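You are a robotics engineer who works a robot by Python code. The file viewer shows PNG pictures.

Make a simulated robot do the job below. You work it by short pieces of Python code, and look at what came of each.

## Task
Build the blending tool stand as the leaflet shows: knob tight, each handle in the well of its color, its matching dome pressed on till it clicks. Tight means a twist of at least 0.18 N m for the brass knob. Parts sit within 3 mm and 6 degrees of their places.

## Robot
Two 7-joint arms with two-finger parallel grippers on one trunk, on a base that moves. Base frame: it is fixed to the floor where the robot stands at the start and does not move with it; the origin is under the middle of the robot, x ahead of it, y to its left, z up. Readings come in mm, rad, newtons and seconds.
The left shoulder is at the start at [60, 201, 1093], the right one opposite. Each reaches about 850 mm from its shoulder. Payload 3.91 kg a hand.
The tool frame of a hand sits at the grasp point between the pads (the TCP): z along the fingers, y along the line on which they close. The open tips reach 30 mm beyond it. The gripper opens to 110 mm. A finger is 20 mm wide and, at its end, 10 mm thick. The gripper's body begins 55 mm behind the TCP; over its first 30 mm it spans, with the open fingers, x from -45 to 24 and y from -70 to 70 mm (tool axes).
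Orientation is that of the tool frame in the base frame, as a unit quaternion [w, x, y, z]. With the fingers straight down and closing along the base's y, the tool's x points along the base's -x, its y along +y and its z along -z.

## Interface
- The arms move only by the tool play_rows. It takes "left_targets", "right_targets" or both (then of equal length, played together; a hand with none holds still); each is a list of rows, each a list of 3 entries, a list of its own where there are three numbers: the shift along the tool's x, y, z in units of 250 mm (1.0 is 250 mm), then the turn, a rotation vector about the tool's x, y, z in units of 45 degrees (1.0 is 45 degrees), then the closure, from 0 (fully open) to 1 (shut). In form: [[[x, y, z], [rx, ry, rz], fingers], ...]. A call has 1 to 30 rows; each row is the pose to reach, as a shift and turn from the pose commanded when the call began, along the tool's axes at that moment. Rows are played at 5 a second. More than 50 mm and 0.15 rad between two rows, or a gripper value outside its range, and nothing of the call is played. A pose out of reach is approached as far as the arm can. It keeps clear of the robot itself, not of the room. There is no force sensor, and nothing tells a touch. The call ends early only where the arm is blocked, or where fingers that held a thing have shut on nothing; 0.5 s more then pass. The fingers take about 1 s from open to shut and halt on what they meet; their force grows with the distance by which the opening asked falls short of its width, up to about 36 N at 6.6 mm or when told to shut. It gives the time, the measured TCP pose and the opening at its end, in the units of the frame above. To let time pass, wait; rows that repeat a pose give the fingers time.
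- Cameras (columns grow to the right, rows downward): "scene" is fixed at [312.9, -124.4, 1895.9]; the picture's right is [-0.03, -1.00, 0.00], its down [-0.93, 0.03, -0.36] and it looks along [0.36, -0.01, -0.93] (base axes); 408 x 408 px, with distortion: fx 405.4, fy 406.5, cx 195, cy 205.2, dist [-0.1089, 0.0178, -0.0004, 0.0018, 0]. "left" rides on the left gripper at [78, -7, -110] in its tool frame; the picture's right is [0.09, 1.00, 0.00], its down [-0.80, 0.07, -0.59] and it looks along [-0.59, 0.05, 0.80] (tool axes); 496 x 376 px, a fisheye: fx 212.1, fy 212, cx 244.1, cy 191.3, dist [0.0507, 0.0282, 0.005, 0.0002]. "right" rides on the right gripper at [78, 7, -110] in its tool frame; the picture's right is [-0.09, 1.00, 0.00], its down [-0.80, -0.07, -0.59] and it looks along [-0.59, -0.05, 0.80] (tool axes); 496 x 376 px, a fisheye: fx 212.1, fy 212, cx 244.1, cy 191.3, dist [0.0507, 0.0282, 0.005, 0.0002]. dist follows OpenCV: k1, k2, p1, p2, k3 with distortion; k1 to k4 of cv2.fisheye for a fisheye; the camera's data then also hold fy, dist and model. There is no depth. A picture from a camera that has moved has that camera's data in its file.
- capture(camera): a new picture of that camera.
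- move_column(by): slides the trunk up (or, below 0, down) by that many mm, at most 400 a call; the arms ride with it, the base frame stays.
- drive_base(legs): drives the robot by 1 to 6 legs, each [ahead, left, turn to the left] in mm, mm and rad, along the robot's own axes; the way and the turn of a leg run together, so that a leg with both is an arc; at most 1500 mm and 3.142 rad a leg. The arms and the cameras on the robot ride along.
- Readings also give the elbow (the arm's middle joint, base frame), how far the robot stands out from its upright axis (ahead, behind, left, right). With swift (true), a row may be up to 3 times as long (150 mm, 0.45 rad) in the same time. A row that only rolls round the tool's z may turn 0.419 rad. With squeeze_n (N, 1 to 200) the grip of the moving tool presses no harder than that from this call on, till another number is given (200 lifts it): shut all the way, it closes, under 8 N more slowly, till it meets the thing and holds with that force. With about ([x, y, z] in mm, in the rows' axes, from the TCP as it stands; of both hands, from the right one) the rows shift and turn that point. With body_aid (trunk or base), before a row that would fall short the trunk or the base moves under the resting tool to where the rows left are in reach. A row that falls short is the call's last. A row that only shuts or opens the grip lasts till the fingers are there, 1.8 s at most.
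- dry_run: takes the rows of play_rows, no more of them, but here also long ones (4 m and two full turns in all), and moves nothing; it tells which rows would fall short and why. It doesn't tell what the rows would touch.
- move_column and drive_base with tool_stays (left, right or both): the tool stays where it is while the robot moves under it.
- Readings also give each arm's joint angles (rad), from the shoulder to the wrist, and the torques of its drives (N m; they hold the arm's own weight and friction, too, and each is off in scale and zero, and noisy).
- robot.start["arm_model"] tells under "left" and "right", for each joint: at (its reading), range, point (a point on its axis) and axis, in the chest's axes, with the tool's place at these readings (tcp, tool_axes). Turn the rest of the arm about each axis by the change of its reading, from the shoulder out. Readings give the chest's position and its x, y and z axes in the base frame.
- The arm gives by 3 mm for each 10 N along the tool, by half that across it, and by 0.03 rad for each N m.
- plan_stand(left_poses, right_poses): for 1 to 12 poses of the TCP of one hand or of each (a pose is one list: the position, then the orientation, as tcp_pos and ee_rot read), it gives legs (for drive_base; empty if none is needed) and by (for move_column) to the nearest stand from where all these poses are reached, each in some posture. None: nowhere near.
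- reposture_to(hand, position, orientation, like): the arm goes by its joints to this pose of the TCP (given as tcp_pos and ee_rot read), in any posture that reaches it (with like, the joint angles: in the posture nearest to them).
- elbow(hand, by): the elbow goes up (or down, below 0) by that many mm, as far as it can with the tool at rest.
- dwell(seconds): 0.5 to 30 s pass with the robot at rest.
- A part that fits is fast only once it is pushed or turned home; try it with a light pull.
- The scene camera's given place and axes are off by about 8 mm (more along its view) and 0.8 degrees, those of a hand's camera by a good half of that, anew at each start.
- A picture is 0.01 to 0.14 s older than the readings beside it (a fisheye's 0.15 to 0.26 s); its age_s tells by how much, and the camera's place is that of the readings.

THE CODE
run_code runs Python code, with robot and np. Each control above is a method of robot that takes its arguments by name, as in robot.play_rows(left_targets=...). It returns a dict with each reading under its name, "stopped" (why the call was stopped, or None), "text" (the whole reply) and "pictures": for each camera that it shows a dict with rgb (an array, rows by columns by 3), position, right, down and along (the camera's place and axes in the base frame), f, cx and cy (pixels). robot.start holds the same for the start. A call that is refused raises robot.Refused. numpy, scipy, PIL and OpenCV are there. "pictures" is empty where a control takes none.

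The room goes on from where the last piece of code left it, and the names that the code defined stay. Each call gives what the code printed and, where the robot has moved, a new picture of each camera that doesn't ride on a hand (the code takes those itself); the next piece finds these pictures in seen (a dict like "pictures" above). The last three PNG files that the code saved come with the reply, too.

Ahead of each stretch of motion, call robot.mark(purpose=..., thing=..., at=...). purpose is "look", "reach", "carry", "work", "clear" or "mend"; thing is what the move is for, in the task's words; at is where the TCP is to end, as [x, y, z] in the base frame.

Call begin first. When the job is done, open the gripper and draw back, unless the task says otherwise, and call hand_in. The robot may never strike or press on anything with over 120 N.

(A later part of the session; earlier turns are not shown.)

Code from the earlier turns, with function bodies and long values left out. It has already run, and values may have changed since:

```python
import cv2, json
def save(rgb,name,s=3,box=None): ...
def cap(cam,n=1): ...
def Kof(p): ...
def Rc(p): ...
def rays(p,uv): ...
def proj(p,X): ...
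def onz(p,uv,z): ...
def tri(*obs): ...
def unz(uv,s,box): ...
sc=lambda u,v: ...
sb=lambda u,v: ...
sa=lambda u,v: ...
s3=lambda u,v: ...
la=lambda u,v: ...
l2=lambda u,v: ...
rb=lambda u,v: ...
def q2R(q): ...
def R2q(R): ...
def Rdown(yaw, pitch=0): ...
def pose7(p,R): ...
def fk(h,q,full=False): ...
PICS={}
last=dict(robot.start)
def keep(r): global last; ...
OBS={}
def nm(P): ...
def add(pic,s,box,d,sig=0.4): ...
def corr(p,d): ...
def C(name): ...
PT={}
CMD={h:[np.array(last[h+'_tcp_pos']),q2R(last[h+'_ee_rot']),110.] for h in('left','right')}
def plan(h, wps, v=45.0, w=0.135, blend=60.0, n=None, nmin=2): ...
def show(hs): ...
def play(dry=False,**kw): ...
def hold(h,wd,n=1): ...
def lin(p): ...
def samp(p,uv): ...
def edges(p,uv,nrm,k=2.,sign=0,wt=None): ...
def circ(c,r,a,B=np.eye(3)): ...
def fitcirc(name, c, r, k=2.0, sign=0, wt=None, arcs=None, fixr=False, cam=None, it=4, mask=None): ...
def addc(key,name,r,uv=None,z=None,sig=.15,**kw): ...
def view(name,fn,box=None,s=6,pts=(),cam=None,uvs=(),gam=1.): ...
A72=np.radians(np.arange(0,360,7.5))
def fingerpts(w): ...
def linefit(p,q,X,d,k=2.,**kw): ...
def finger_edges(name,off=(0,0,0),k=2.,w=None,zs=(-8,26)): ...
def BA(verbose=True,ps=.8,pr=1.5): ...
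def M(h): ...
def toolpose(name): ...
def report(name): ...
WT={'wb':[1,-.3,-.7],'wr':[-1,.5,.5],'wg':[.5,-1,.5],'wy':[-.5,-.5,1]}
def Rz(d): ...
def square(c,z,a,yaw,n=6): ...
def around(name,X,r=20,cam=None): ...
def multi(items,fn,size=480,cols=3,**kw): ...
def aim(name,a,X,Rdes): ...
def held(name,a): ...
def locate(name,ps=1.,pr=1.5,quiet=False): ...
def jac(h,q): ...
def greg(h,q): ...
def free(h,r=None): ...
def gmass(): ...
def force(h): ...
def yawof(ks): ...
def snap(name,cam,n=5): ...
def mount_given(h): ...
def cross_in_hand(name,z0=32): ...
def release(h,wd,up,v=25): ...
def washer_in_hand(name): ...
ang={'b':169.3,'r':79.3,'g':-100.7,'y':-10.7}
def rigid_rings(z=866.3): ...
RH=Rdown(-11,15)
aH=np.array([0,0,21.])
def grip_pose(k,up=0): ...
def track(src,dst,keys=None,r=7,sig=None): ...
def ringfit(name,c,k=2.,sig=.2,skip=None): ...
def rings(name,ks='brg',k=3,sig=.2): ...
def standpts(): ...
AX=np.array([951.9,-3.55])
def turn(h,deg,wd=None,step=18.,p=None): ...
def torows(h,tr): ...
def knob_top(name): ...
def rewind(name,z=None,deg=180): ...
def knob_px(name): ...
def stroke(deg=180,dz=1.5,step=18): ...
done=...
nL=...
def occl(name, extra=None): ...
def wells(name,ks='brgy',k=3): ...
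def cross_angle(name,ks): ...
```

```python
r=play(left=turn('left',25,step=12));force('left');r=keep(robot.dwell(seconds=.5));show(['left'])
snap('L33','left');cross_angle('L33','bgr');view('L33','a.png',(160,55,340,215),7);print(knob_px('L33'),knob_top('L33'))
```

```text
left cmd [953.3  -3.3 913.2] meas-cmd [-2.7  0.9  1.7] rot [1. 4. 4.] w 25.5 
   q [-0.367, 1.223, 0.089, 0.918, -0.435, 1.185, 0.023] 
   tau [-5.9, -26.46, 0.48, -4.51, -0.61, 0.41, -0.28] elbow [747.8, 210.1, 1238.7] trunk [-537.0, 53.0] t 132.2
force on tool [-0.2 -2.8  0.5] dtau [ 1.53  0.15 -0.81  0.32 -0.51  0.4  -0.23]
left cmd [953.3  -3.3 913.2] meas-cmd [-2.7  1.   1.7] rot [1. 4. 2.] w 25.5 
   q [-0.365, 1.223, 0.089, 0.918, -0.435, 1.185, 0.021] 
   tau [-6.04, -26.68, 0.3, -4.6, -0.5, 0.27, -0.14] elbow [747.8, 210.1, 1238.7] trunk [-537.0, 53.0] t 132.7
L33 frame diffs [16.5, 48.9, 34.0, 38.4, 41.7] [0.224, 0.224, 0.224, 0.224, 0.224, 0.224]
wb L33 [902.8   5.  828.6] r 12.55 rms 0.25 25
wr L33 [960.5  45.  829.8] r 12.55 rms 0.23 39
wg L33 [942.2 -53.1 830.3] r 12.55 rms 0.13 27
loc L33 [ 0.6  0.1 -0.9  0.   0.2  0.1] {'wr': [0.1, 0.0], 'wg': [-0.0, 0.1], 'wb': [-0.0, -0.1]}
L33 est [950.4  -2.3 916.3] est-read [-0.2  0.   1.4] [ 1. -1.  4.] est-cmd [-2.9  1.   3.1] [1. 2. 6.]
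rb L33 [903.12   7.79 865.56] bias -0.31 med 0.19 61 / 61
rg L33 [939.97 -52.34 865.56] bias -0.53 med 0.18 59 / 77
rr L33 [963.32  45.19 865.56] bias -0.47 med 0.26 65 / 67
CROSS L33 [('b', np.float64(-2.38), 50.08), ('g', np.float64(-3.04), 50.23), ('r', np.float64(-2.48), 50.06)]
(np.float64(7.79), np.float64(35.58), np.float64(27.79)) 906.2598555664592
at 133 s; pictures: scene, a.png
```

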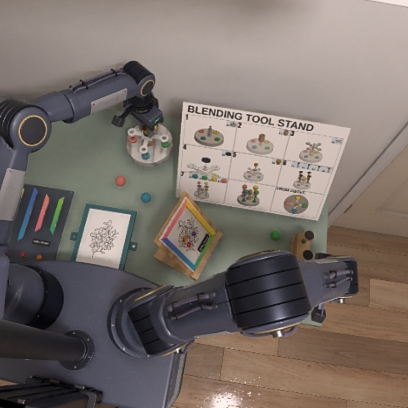

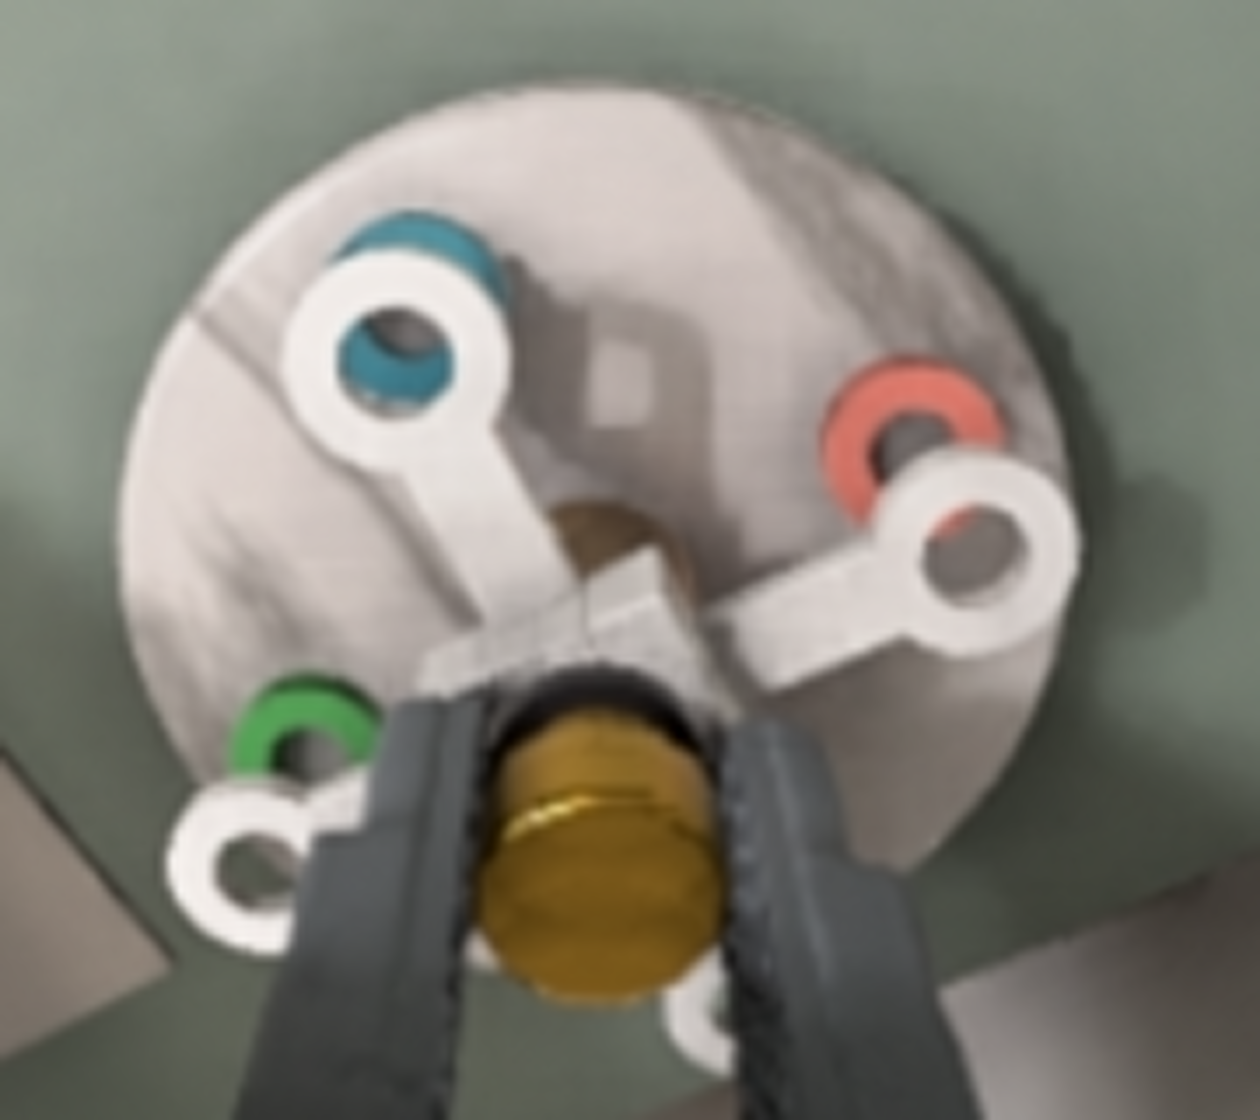

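```python
def stick_edges(name,top,bot,r=5.,k=3.,cam=None,n=14,wt=None):
    # silhouette edges of a round stick between two axis points
    p=PICS[name];q=C(name) if cam is None else cam;t=np.linspace(0,1,n)[:,None];X=np.array(top)*(1-t)+np.array(bot)*t;d=np.array(bot,float)-top;d/=np.linalg.norm(d)
    s=np.cross(X-q['position'],d);s/=np.linalg.norm(s,axis=1)[:,None];out=[]
    for sg in(-1,1):
        uv=proj(q,X+sg*r*s);dv=proj(q,X+sg*(r+1)*s)-uv;sc=np.linalg.norm(dv,axis=1);e,ok,g=edges(p,uv,dv/sc[:,None],k,wt=wt)
        out.append(np.where(ok,sg*(r+((e-uv)*dv).sum(1)/sc**2),np.nan))
    return np.array(out)
for n_,k_,z0,z1 in(('R12','bh',868,845),('R12','rh',868,845),('R12','yh',868,845),('R19','bh',850,838),('R19','rh',860,840)):
    o=stick_edges(n_,np.r_[PT[k_][:2],z0],np.r_[PT[k_][:2],z1]);print(n_,k_,'dia',np.nanmedian(o[1]-o[0]).round(2),'off',np.nanmedian(o.mean(0)).round(2))
for n_ in('R6','R7','R8','R9'): print(n_,'well hole',fitcirc(n_,PT['wb'],6.3,wt=-np.array(WT['wb']),k=2)[:3])
for n_ in('L6','L7'): print('ring hole',fitcirc(n_,(49.5,0,32.6),6.4,sign=1,cam=M('left'),k=2)[:3])
```

```text
R12 bh dia 11.0 off -0.06
R12 rh dia 10.92 off -0.08
R12 yh dia 10.96 off 0.14
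R19 bh dia 9.85 off -0.37
R19 rh dia 9.59 off 0.05
R6 well hole (array([902.838,   5.687, 828.649]), np.float64(6.6042010438832115), np.float64(0.07006108906599073))
R7 well hole (array([902.84 ,   5.734, 828.649]), np.float64(6.670130432777965), np.float64(0.07304077778719895))
R8 well hole (array([902.843,   5.664, 828.649]), np.float64(6.65053948276722), np.float64(0.1293757199901768))
R9 well hole (array([902.784,   5.705, 828.649]), np.float64(6.6235243199276885), np.float64(0.05292929681679707))
ring hole (array([49.629,  0.357, 32.6  ]), np.float64(6.529584618685498), np.float64(0.206655592935846))
ring hole (array([49.597,  0.295, 32.6  ]), np.float64(6.614327783538199), np.float64(0.2344363345763694))
at 133 s; pictures: none, as the robot has not moved
```

```python
robot.mark(purpose='mend',thing='white cross, dragged out of line by the knob',at=[952,-4,898])
p0=CMD['left'][0].copy();R0_=CMD['left'][1]
def yaw_of(R): return np.degrees(np.arctan2(-R[1,0],-R[0,0]))
yn=yaw_of(toolpose('L33')[1]);print(yn,yaw_of(R0_))
Rh=Rz(-13.2-yaw_of(R0_))@R0_;ph=np.array([953.8,-3.5,895.6])
tr=hold('left',50)+[(p_,R_,50) for p_,R_,_ in plan('left',[(p0-[0,0,3],Rz(-6)@Rh,None),(ph,Rh,None)],v=8,blend=2)]+[(ph,Rh,0)]
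r=play(left=tr,squeeze_n=24);force('left')
snap('L34','left');cross_angle('L34','bgr')
r=play(left=[(ph,Rz(a)@Rh,0) for a in(.8,2,3.2,3.8)]);force('left');r=keep(robot.dwell(seconds=.5));show(['left'])
snap('L35','left');cross_angle('L35','bgr');view('L35','a.png',(140,55,350,225),6)
```

```text
-44.52126767188233 -44.886543212849965
left cmd [953.8  -3.5 895.6] meas-cmd [-2.5  1.3  2.9] rot [-0. -2. -0.] w 31.5 
   q [-0.403, 1.248, -0.019, 0.923, -0.333, 1.129, 0.525] 
   tau [-5.9, -27.1, -0.08, -4.06, -0.26, 0.44, -0.07] elbow [743.8, 198.2, 1237.5] trunk [-537.0, 53.0] t 136.5
force on tool [ 0.8 -2.9  0.2] dtau [ 1.52 -0.41 -0.9   0.9  -0.19  0.45 -0.02]
L34 frame diffs [3.6, 1.8, 2.5, 3.1, 13.8] [0.247, 0.247, 0.247, 0.247, 0.247, 0.247]
wr L34 [959.9  45.  829.8] r 12.55 rms 0.43 44
wg L34 [941.6 -53.5 830.3] r 12.55 rms 0.43 43
wy L34 [999.6 -15.5 829.8] r 12.55 rms 0.49 19
loc L34 [ 1.   0.6  0.2 -0.4  0.6 -0.2] {'wy': [1.6, 0.1], 'wr': [-0.2, 0.0], 'wg': [-0.1, -0.1]}
L34 est [951.5  -3.4 899.6] est-read [ 0.2 -1.2  1.1] [-1. -0.  0.] est-cmd [-2.3  0.1  4. ] [-1. -2.  0.]
rb L34 [903.27   8.22 865.56] bias -0.39 med 0.17 62 / 62
rg L34 [940.67 -52.11 865.56] bias -0.15 med 0.38 72 / 72
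rr L34 [963.97  45.45 865.56] bias -0.27 med 0.25 73 / 73
CROSS L34 [('b', np.float64(-2.9), 50.04), ('g', np.float64(-2.32), 49.84), ('r', np.float64(-3.14), 50.46)]
left cmd [953.8  -3.5 895.6] meas-cmd [-2.7  1.3  2.9] rot [ -0.   0. -20.] w 31.4 
   q [-0.407, 1.25, -0.028, 0.918, -0.325, 1.133, 0.569] 
   tau [-5.21, -24.94, -0.42, -4.91, -0.07, -0.04, 0.42] elbow [743.4, 192.2, 1236.8] trunk [-537.0, 53.0] t 137.5
force on tool [-1.7 -1.   3.5] dtau [ 2.21  1.77 -1.19  0.07  0.   -0.03  0.47]
left cmd [953.8  -3.5 895.6] meas-cmd [-2.7  1.3  2.9] rot [-0.  0. -6.] w 31.4 
   q [-0.407, 1.25, -0.03, 0.918, -0.321, 1.133, 0.579] 
   tau [-5.45, -25.3, -0.71, -4.81, -0.55, -0.08, 0.12] elbow [744.5, 193.2, 1238.1] trunk [-537.0, 53.0] t 138.0
L35 frame diffs [6.3, 6.6, 6.1, 7.2, 5.2] [0.226, 0.226, 0.226, 0.226, 0.226, 0.226]
wr L35 [958.9  46.5 829.8] r 12.55 rms 0.52 47
wg L35 [941.2 -51.8 830.3] r 12.55 rms 0.33 45
wy L35 [1006.1  -15.5  829.8] r 12.55 rms 0.58 20
loc L35 [-0.5  1.   0.8 -0.1 -0.1 -0. ] {'wy': [2.3, -5.0], 'wr': [-0.1, 0.7], 'wg': [-0.3, 0.1]}
L35 est [951.3  -3.4 898.6] est-read [ 0.2 -1.2  0.1] [1. 0. 1.] est-cmd [-2.5  0.1  3. ] [ 1.  0. -5.]
rb L35 [902.57   6.05 865.56] bias -0.42 med 0.13 62 / 62
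rg L35 [942.1  -52.38 865.56] bias -0.39 med 0.21 72 / 72
rr L35 [960.94  45.33 865.56] bias -0.44 med 0.16 74 / 74
CROSS L35 [('b', np.float64(-0.31), 50.26), ('g', np.float64(-0.65), 49.81), ('r', np.float64(0.22), 49.71)]
at 138 s; pictures: scene, a.png
```

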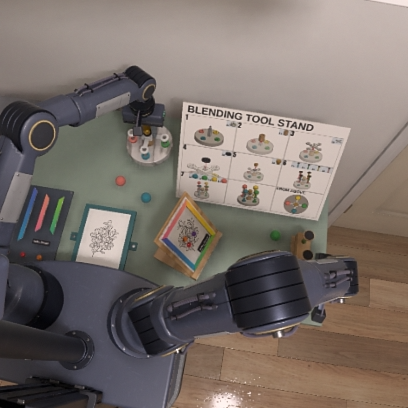

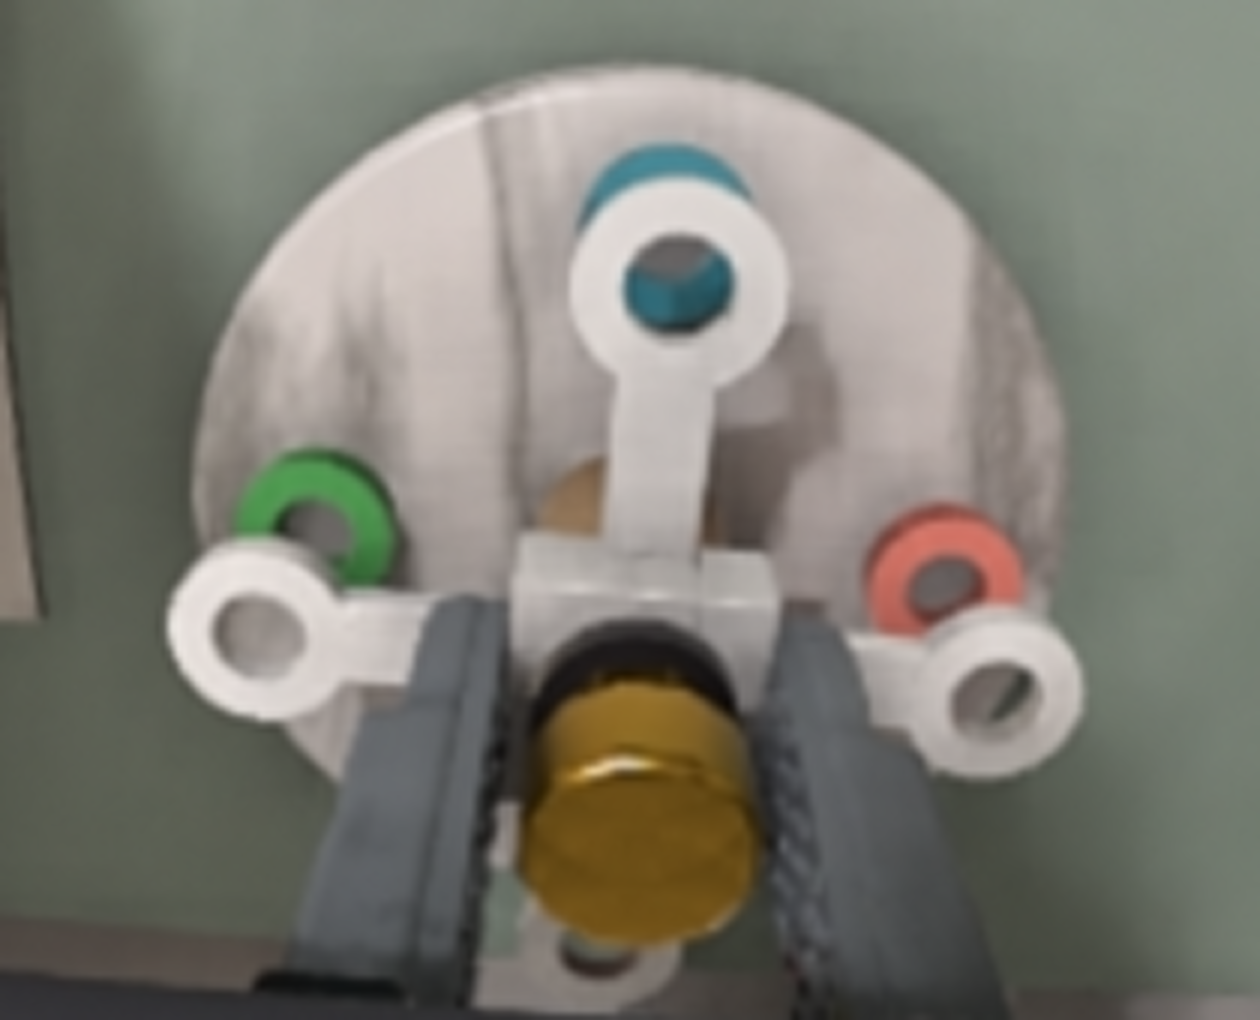

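```python
for n_ in('L34','L35'): OBS['wy'].pop(n_,None)
Rn=CMD['left'][1]
r=play(left=[(ph,Rz(a)@Rn,0) for a in(.8,1.6,1.9)]);force('left')
robot.mark(purpose='work',thing='brass knob',at=[952,-4,915])
Rn=CMD['left'][1];pk=np.array([953.6,-3.7,912.5])
tr=hold('left',40)+[(p_,R_,40) for p_,R_,_ in plan('left',[(pk,None,None)],v=10)]+[(pk,Rn,0)]
r=play(left=tr,squeeze_n=30);force('left')
snap('L36','left');
def wells(name,ks='brg',k=3):
    mk=occl(name)
    for c in ks:
        if mk(proj(C(name),circ(PT['w'+c],12.5,A72))).sum()>=14: addc('w'+c,name,12.55,wt=WT['w'+c],k=k,fixr=True,sig=.25,mask=mk)
cross_angle('L36','bgr');print(knob_px('L36'))
r=play(left=[(pk,Rz(-a)@Rn,0) for a in(5,13,21,28)]);force('left')
snap('L37','left');print(knob_px('L37'));view('L37','a.png',(160,55,340,215),7)
```

```text
left cmd [953.8  -3.5 895.6] meas-cmd [-2.6  1.3  2.9] rot [  2.   0. -17.] w 31.4 
   q [-0.408, 1.251, -0.033, 0.916, -0.316, 1.133, 0.602] 
   tau [-5.23, -25.36, -0.76, -5.08, -0.37, -0.22, 0.32] elbow [744.5, 193.2, 1238.1] trunk [-537.0, 53.0] t 138.7
force on tool [-2.9 -1.2  3.5] dtau [ 2.19  1.36 -1.51 -0.09 -0.3  -0.21  0.37]
left cmd [953.6  -3.7 912.5] meas-cmd [-2.6  1.4  1.3] rot [ 2.  4. -1.] w 25.5 
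   q [-0.419, 1.227, -0.037, 0.911, -0.311, 1.166, 0.613] 
   tau [-7.88, -25.68, 0.7, -4.93, 0.12, 0.09, -0.06] elbow [737.1, 191.5, 1244.4] trunk [-537.0, 53.0] t 141.3
force on tool [0.7 0.4 0.7] dtau [-0.49  0.96 -0.01  0.16  0.19  0.09 -0.01]
L36 frame diffs [13.1, 6.7, 3.6, 16.4, 5.5] [0.223, 0.223, 0.223, 0.223, 0.223, 0.223]
wr L36 [959.4  45.1 829.8] r 12.55 rms 0.4 42
wg L36 [941.3 -52.6 830.3] r 12.55 rms 0.28 42
loc L36 [ 0.2  1.3 -0.6 -0.4  0.1  0.3] {'wr': [0.1, 0.1], 'wg': [-0.1, -0.1]}
L36 est [951.2  -3.4 915.1] est-read [ 0.2 -1.1  1.3] [ 0. -3.  1.] est-cmd [-2.4  0.3  2.6] [ 2.  1. -0.]
rb L36 [902.45   4.38 865.56] bias -0.33 med 0.17 62 / 62
rg L36 [944.46 -53.34 865.56] bias -0.11 med 0.2 71 / 71
rr L36 [959.68  45.77 865.56] bias -0.55 med 0.21 73 / 73
CROSS L36 [('b', np.float64(1.58), 50.08), ('g', np.float64(2.2), 50.35), ('r', np.float64(1.73), 49.93)]
(np.float64(7.79), np.float64(36.77), np.float64(28.98))
left cmd [953.6  -3.7 912.5] meas-cmd [-2.5  1.3  1.4] rot [ 1. -1.  8.] w 25.5 
   q [-0.386, 1.225, 0.047, 0.915, -0.394, 1.175, 0.171] 
   tau [-7.58, -26.68, 1.43, -4.44, -0.22, -0.12, -0.35] elbow [744.6, 200.8, 1241.8] trunk [-537.0, 53.0] t 142.5
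force on tool [0.  0.4 0.7] dtau [-0.16 -0.05  0.33  0.49 -0.13 -0.12 -0.3 ]
L37 frame diffs [13.6, 13.1, 3.8, 4.6, 3.7] [0.236, 0.236, 0.236, 0.236, 0.236, 0.236]
(np.float64(8.6), np.float64(37.12), np.float64(28.52))
at 142 s; pictures: scene, a.png
```

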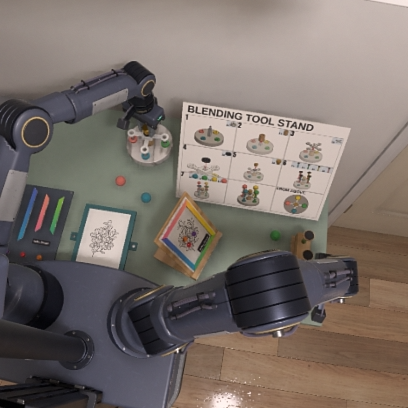

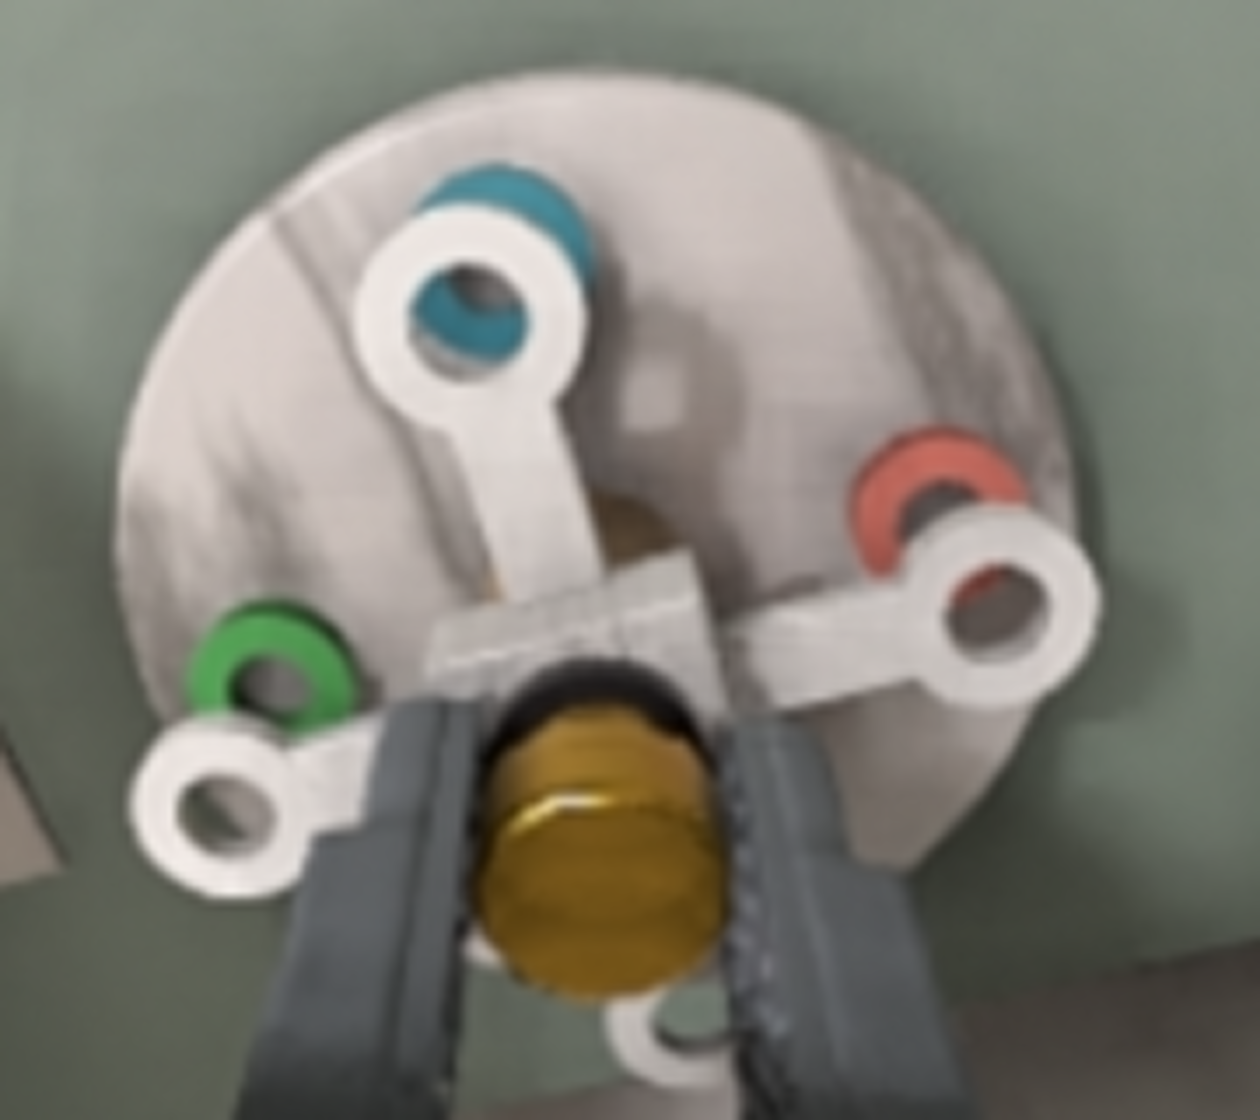

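```python
Rn=CMD['left'][1]
r=play(left=[(pk,Rz(-a)@Rn,0) for a in(6,14,22,28)]);force('left');r=keep(robot.dwell(seconds=.5));show(['left'])
snap('L38','left');cross_angle('L38','br');print(knob_px('L38'),knob_top('L38'));view('L38','a.png',(160,55,340,215),7)
```

```text
left cmd [953.6  -3.7 912.5] meas-cmd [-2.6  1.5  1.6] rot [-0.  2. -2.] w 25.5 
   q [-0.339, 1.229, 0.154, 0.915, -0.499, 1.197, -0.281] 
   tau [-7.17, -26.72, 1.37, -4.24, -0.31, -0.13, -0.23] elbow [752.8, 213.9, 1236.1] trunk [-537.0, 53.0] t 143.6
force on tool [-0.5 -0.1  1.1] dtau [ 0.3  -0.08 -0.21  0.44 -0.19 -0.13 -0.18]
left cmd [953.6  -3.7 912.5] meas-cmd [-2.6  1.5  1.6] rot [-3.  1. -2.] w 25.5 
   q [-0.339, 1.229, 0.154, 0.915, -0.499, 1.196, -0.283] 
   tau [-7.7, -26.14, 1.12, -4.4, -0.04, 0.12, -0.16] elbow [752.8, 213.9, 1236.1] trunk [-537.0, 53.0] t 144.1
L38 frame diffs [7.6, 17.4, 13.2, 13.0, 6.9] [0.242, 0.242, 0.242, 0.242, 0.242, 0.242]
wb L38 [900.8   3.1 828.6] r 12.55 rms 0.06 26
wr L38 [959.   43.3 829.8] r 12.55 rms 0.24 35
loc L38 [ 2.8 -1.  -0.1  0.4  0.6  0.3] {'wr': [0.0, -0.0], 'wb': [0.1, -0.0]}
L38 est [951.6  -2.9 914.7] est-read [ 0.6 -0.7  0.6] [3. 1. 1.] est-cmd [-2.   0.8  2.2] [ 0.  2. -1.]
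rb L38 [902.87   5.47 865.56] bias 0.05 med 0.18 65 / 65
rr L38 [961.12  45.65 865.56] bias -0.38 med 0.23 64 / 64
CROSS L38 [('b', np.float64(0.28), 49.85), ('r', np.float64(0.09), 50.06)]
(np.float64(8.21), np.float64(36.63), np.float64(28.41)) 905.7797499415718
at 144 s; pictures: scene, a.png
```

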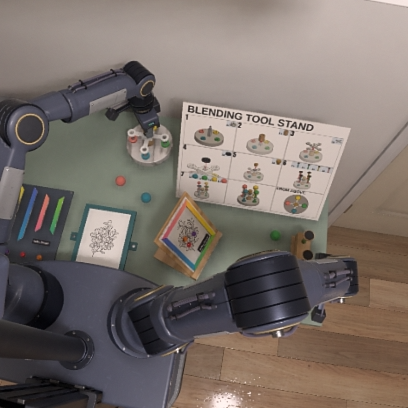

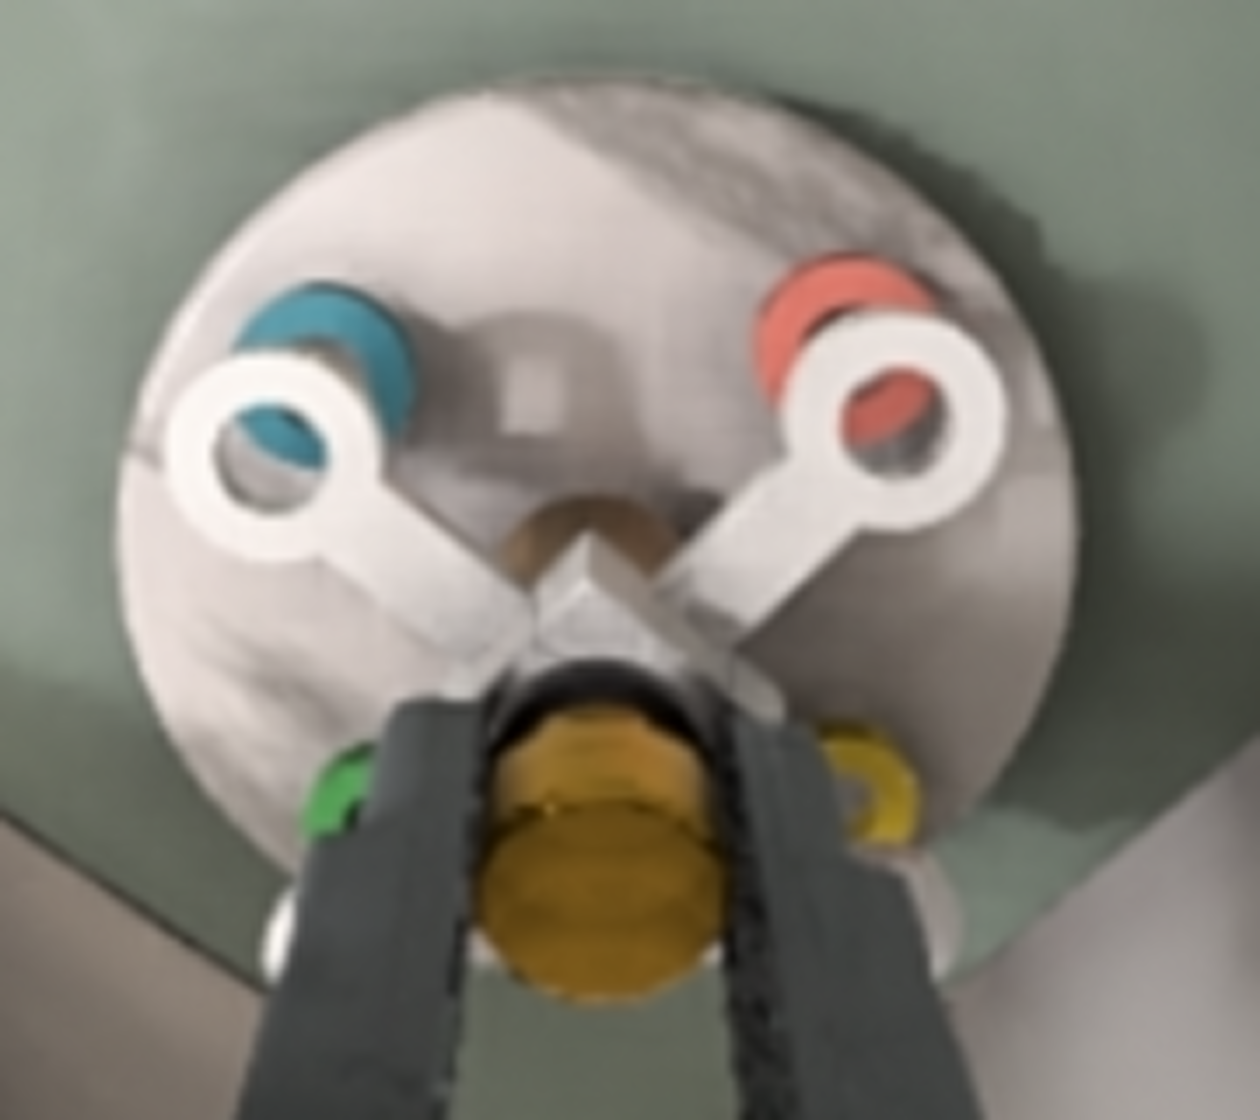

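```python
Rn=CMD['left'][1]
r=play(left=[(pk+[0,0,z],Rz(-a)@Rn,0) for a,z in((1,1.5),(3.5,2.5),(6.3,2.5),(9.1,2.5),(12,2.5))]);force('left')
snap('L39','left');print(knob_px('L38'),knob_px('L39'))
m=M('left')
multi([(n_,(0,0,15),32,[],m) for n_ in('L31','L32','L33','L36','L38','L39')],'a.png',gam=.7)
```

```text
left cmd [953.6  -3.7 915. ] meas-cmd [-1.9  0.9  0.2] rot [3. 2. 5.] w 25.5 
   q [-0.328, 1.232, 0.185, 0.911, -0.534, 1.208, -0.471] 
   tau [-9.64, -28.59, 2.01, -5.91, -0.18, -0.6, -0.32] elbow [759.8, 216.1, 1231.7] trunk [-537.0, 53.0] t 145.4
force on tool [-1.7  2.3 -2.9] dtau [-2.16 -1.92  0.31 -1.29 -0.05 -0.6  -0.27]
L39 frame diffs [13.2, 6.2, 28.2, 9.2, 20.5] [0.228, 0.228, 0.228, 0.228, 0.228, 0.228]
(np.float64(8.21), np.float64(36.63), np.float64(28.41)) (np.float64(8.55), np.float64(36.61), np.float64(28.06))
at 145 s; pictures: scene, a.png
```

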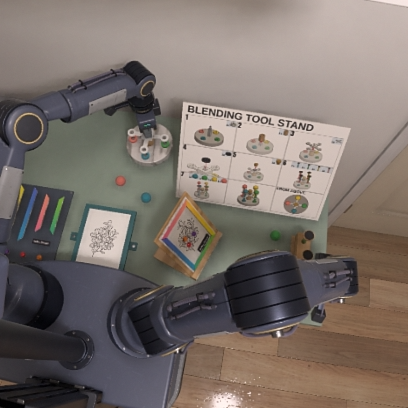

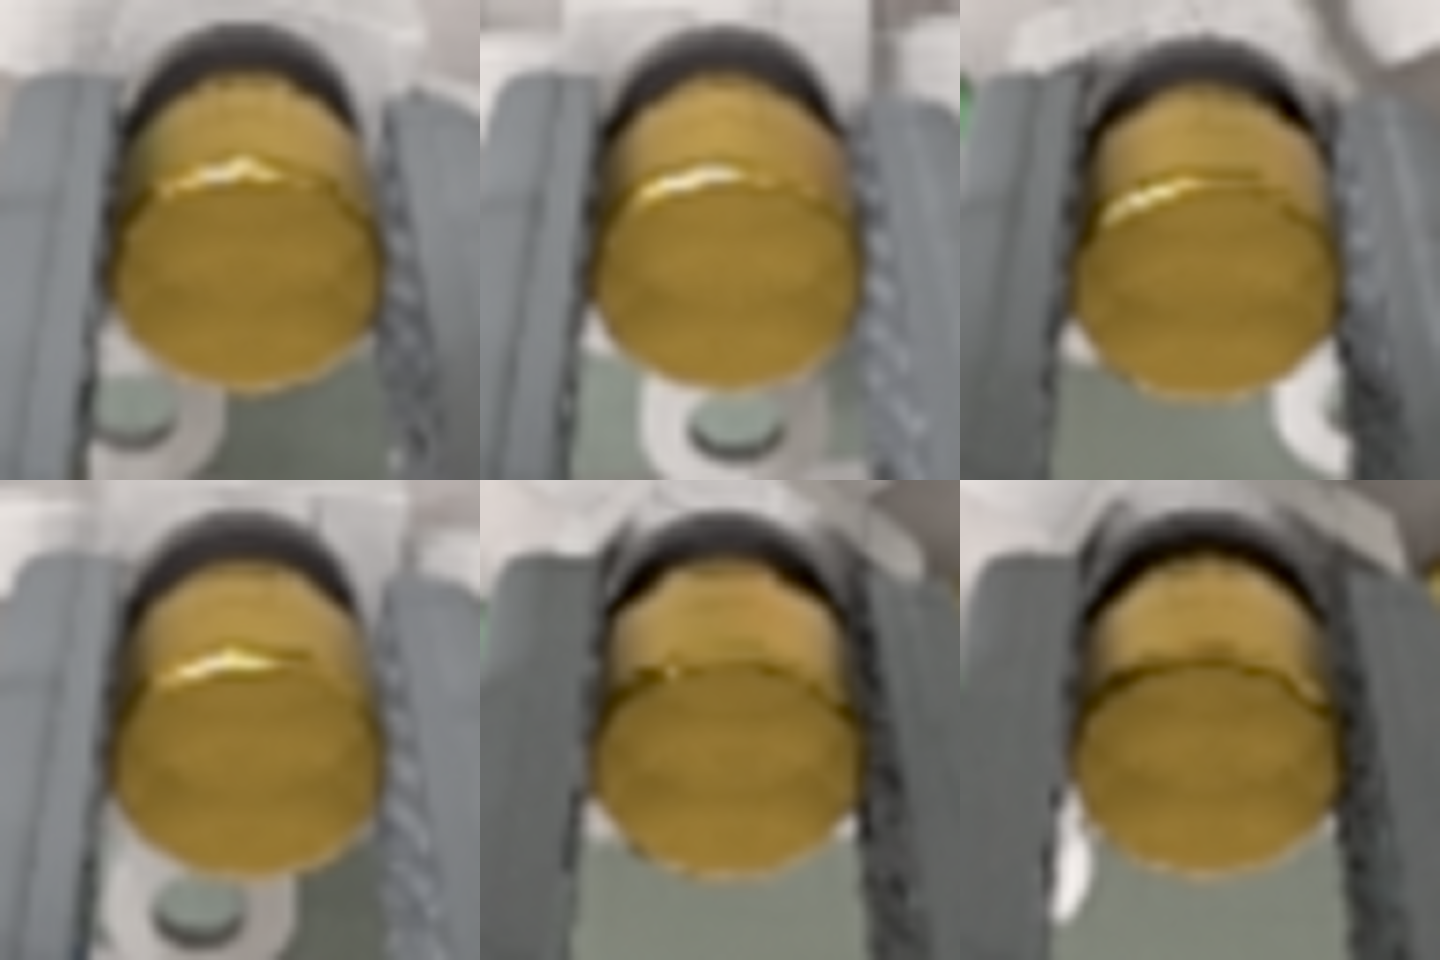

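```python
p0=CMD['left'][0].copy()
robot.mark(purpose='clear',thing='brass knob',at=[845,220,910])
r=play(left=release('left',48,[0,0,50],v=20));free('left')
snap('L40','left')
r=play(left=plan('left',[((925,60,972),Rdown(-50),None),((845,220,910),Rdown(15),None)],blend=50));free('left')
snap('L41','left');snap('R20','right');snap('S4','scene')
cross_angle('L40','br');view('L40','a.png',(150,50,340,230),7);view('L41','b.png',(0,100,170,300),6)
```

```text
left cmd [953.6  -3.7 965. ] meas-cmd [-1.4  1.6  1.7] rot [ 3. -0. -5.] w 47.5 
   q [-0.354, 1.168, 0.195, 0.873, -0.515, 1.311, -0.497] 
   tau [-7.4, -25.86, 1.32, -4.39, -0.06, 0.06, -0.03] elbow [746.4, 216.7, 1254.3] trunk [-537.0, 53.0] t 147.3
L40 frame diffs [32.6, 39.3, 25.9, 3.0, 15.4] [0.239, 0.239, 0.239, 0.239, 0.239, 0.239]
left cmd [845. 220. 910.] meas-cmd [-3.6  0.2  0.8] rot [ 0.  0. -1.] w 47.5 
   q [-0.284, 0.672, -0.232, 1.873, -0.333, 0.668, 0.822] 
   tau [-4.64, -16.95, 0.18, -3.06, 0.01, -0.15, -0.04] elbow [672.8, 326.6, 1363.3] trunk [-537.0, 53.0] t 150.5
L41 frame diffs [22.9, 13.8, 11.7, 12.8, 2.3] [0.247, 0.247, 0.247, 0.247, 0.247, 0.247]
R20 frame diffs [1.5, 14.6, 21.4, 3.0, 16.4] [0.234, 0.234, 0.234, 0.234, 0.234, 0.234]
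S4 frame diffs [1.5, 1.5, 1.5, 1.5, 1.5] [0.052, 0.052, 0.052, 0.052, 0.052, 0.052]
wb L40 [900.4   4.3 828.6] r 12.55 rms 0.07 28
wr L40 [960.   43.9 829.8] r 12.55 rms 0.13 24
wg L40 [939.8 -55.  830.3] r 12.55 rms 0.07 15
loc L40 [ 2.1 -1.2  0.6  0.4  1.7 -0.9] {'wr': [-0.6, -0.5], 'wg': [0.5, -0.0], 'wb': [0.2, 0.3]}
L40 est [951.4  -2.7 965.5] est-read [-0.8 -0.6 -1.2] [2. 0. 2.] est-cmd [-2.2  1.   0.5] [ 5. -0. -3.]
rb L40 [902.83   6.01 865.56] bias 0.13 med 0.17 68 / 68
rr L40 [962.94  45.35 865.56] bias -0.42 med 0.23 62 / 62
CROSS L40 [('b', np.float64(-0.32), 49.99), ('r', np.float64(-2.02), 50.13)]
at 150 s; pictures: scene, a.png, b.png
```

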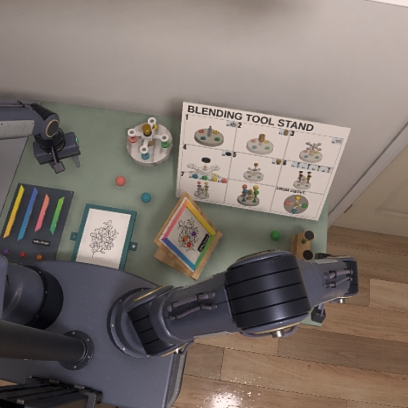

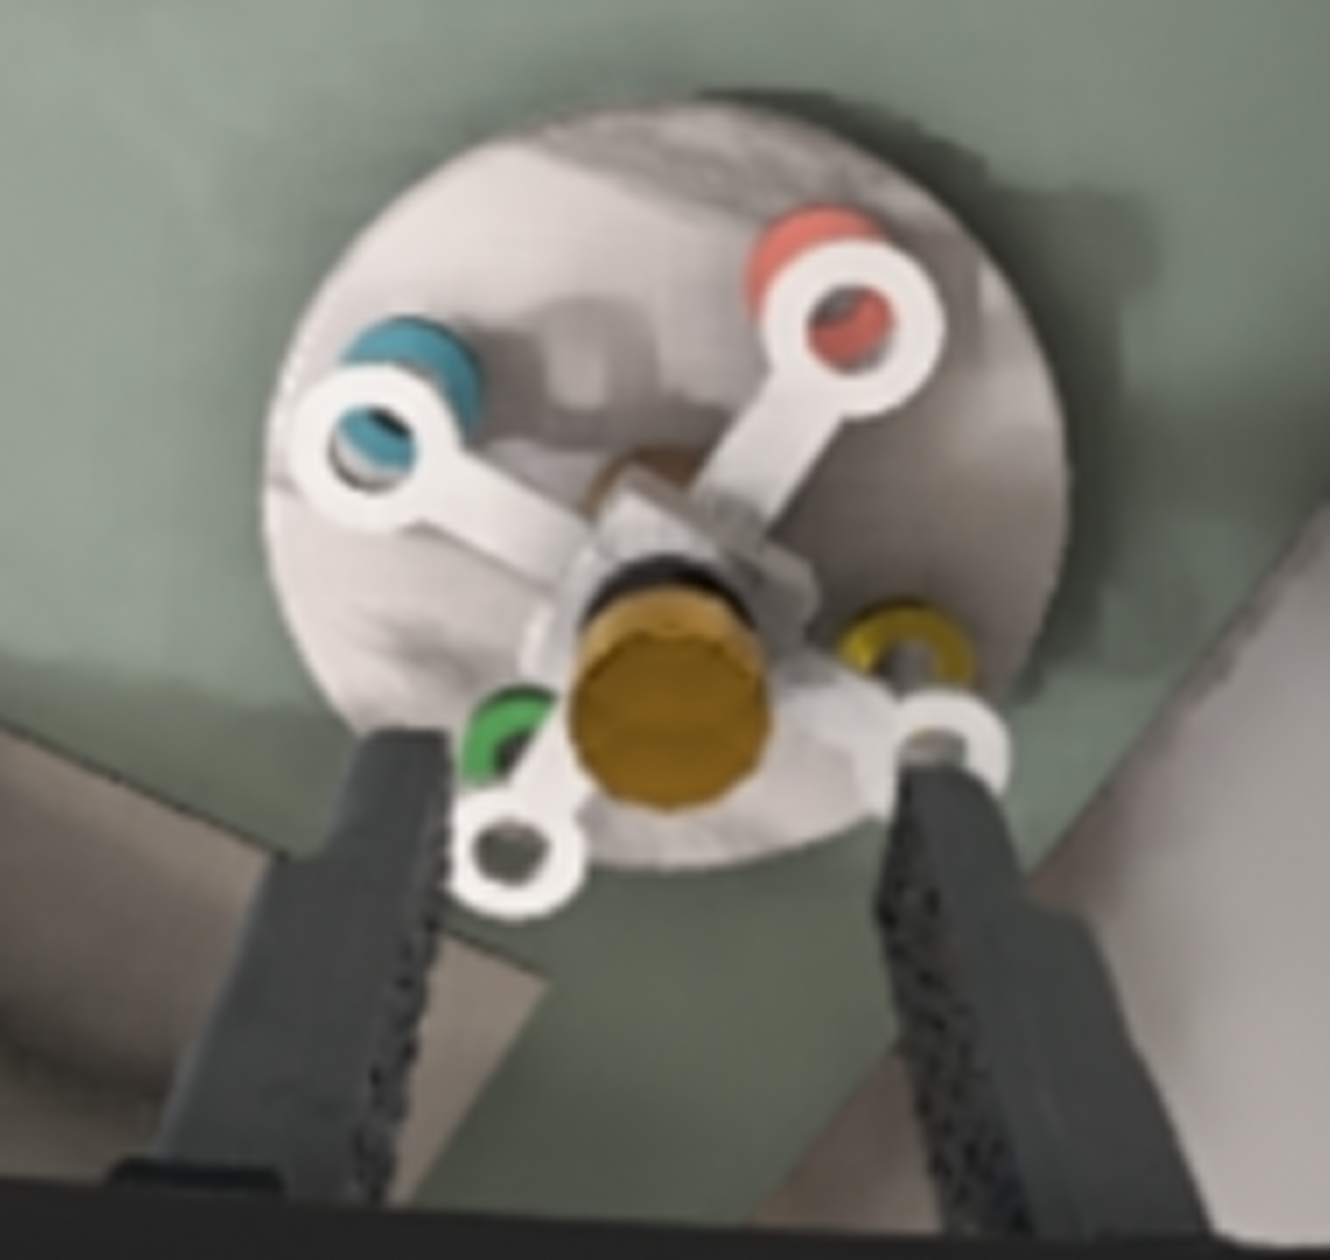

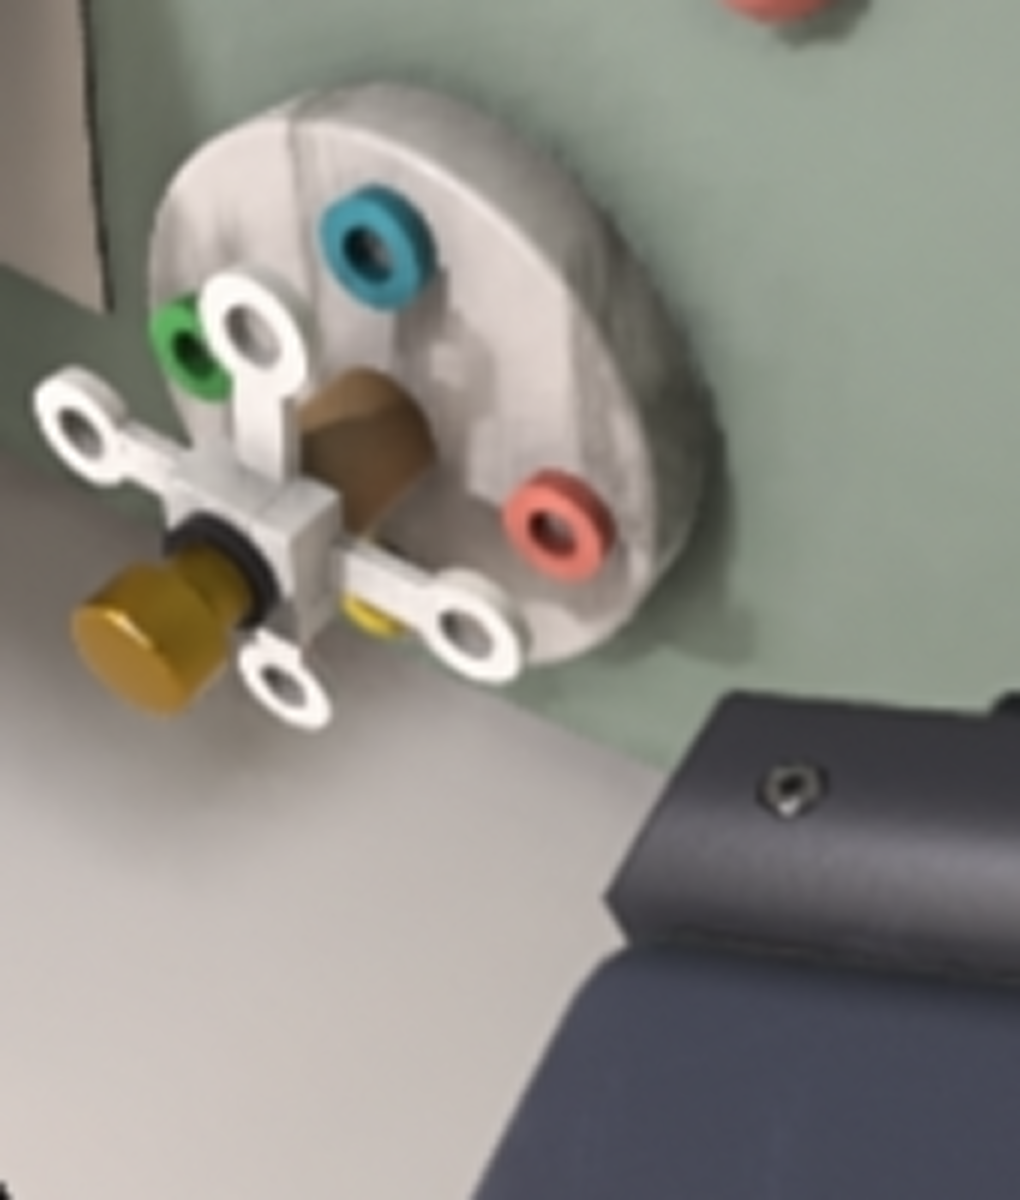

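```python
for k in('yh','bh','rh','gh'): addc(k,'R20',13,sign=1,k=3)
locate('R20');free('right')
p,R=aim('R20',aH,PT['bh']+[0,0,-4],RH)
robot.mark(purpose='reach',thing='blue handle',at=p.round().tolist())
tr=plan('right',[(p,R,42)],v=22);tr+=[(p,R,0)]
r=play(right=tr,squeeze_n=20);force('right')
snap('R21','right')
for k in('yh','bh'): addc(k,'R21',13,sign=1,k=3)
ub=OBS['bh'].pop('R21');locate('R21');save(PICS['R21']['rgb'],'a.png',3)
print(onz(C('R21'),ub[0],PT['bh'][2]),PT['bh'])
```

```text
yh R20 [ 463.8 -409.2  890.8] r 13.07 rms 0.07 72
bh R20 [ 516.6 -419.2  890.7] r 12.91 rms 0.09 72
rh R20 [ 569.8 -429.3  890.7] r 13.09 rms 0.33 72
gh R20 [ 622.4 -439.2  890.8] r 12.8 rms 0.28 72
loc R20 [ 1.6  0.  -0.5 -0.1  0.8 -0.1] {'yh': [-0.0, -0.0], 'bh': [0.0, 0.0], 'rh': [0.0, -0.1], 'gh': [0.0, 0.0]}
R20 est [ 510.3 -416.1  952.8] est-read [-0.8  0.8 -0.6] [-1. -2.  1.] est-cmd [-1.6  0.2  0.7] [-1.  4. -3.]
right cmd [ 513.4 -416.6  906.3] meas-cmd [-2.3 -0.2  0.9] rot [ 4.  2. -0.] w 28.6 
   q [0.976, 0.269, -0.216, 2.014, 0.384, 0.476, -1.531] 
   tau [-1.7, -11.37, 0.49, -3.37, 0.15, 0.08, 0.08] elbow [408.6, -252.8, 1370.4] trunk [-537.0, 53.0] t 153.0
force on tool [ 0.8 -0.6 -1.4] dtau [ 0.08 -0.42 -0.2   0.11 -0.07  0.08 -0.  ]
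R21 frame diffs [4.8, 3.9, 10.7, 7.7, 9.6] [0.227, 0.227, 0.227, 0.227, 0.227, 0.227]
yh R21 [ 463.7 -406.4  890.8] r 13.19 rms 0.09 72
bh R21 [ 517.6 -417.2  890.7] r 13.43 rms 0.32 72
loc R21 [-1.   0.5  0.2 -0.1 -0.2 -0.1] {'yh': [-0.0, 0.0]}
R21 est [ 512.  -417.2  907.9] est-read [ 0.9 -0.4  0.7] [-0. -1. -1.] est-cmd [-1.3 -0.6  1.6] [ 3.  1. -1.]
[ 518.029 -418.316  890.692] [ 517.062 -417.483  890.692]
at 153 s; pictures: scene, a.png
```

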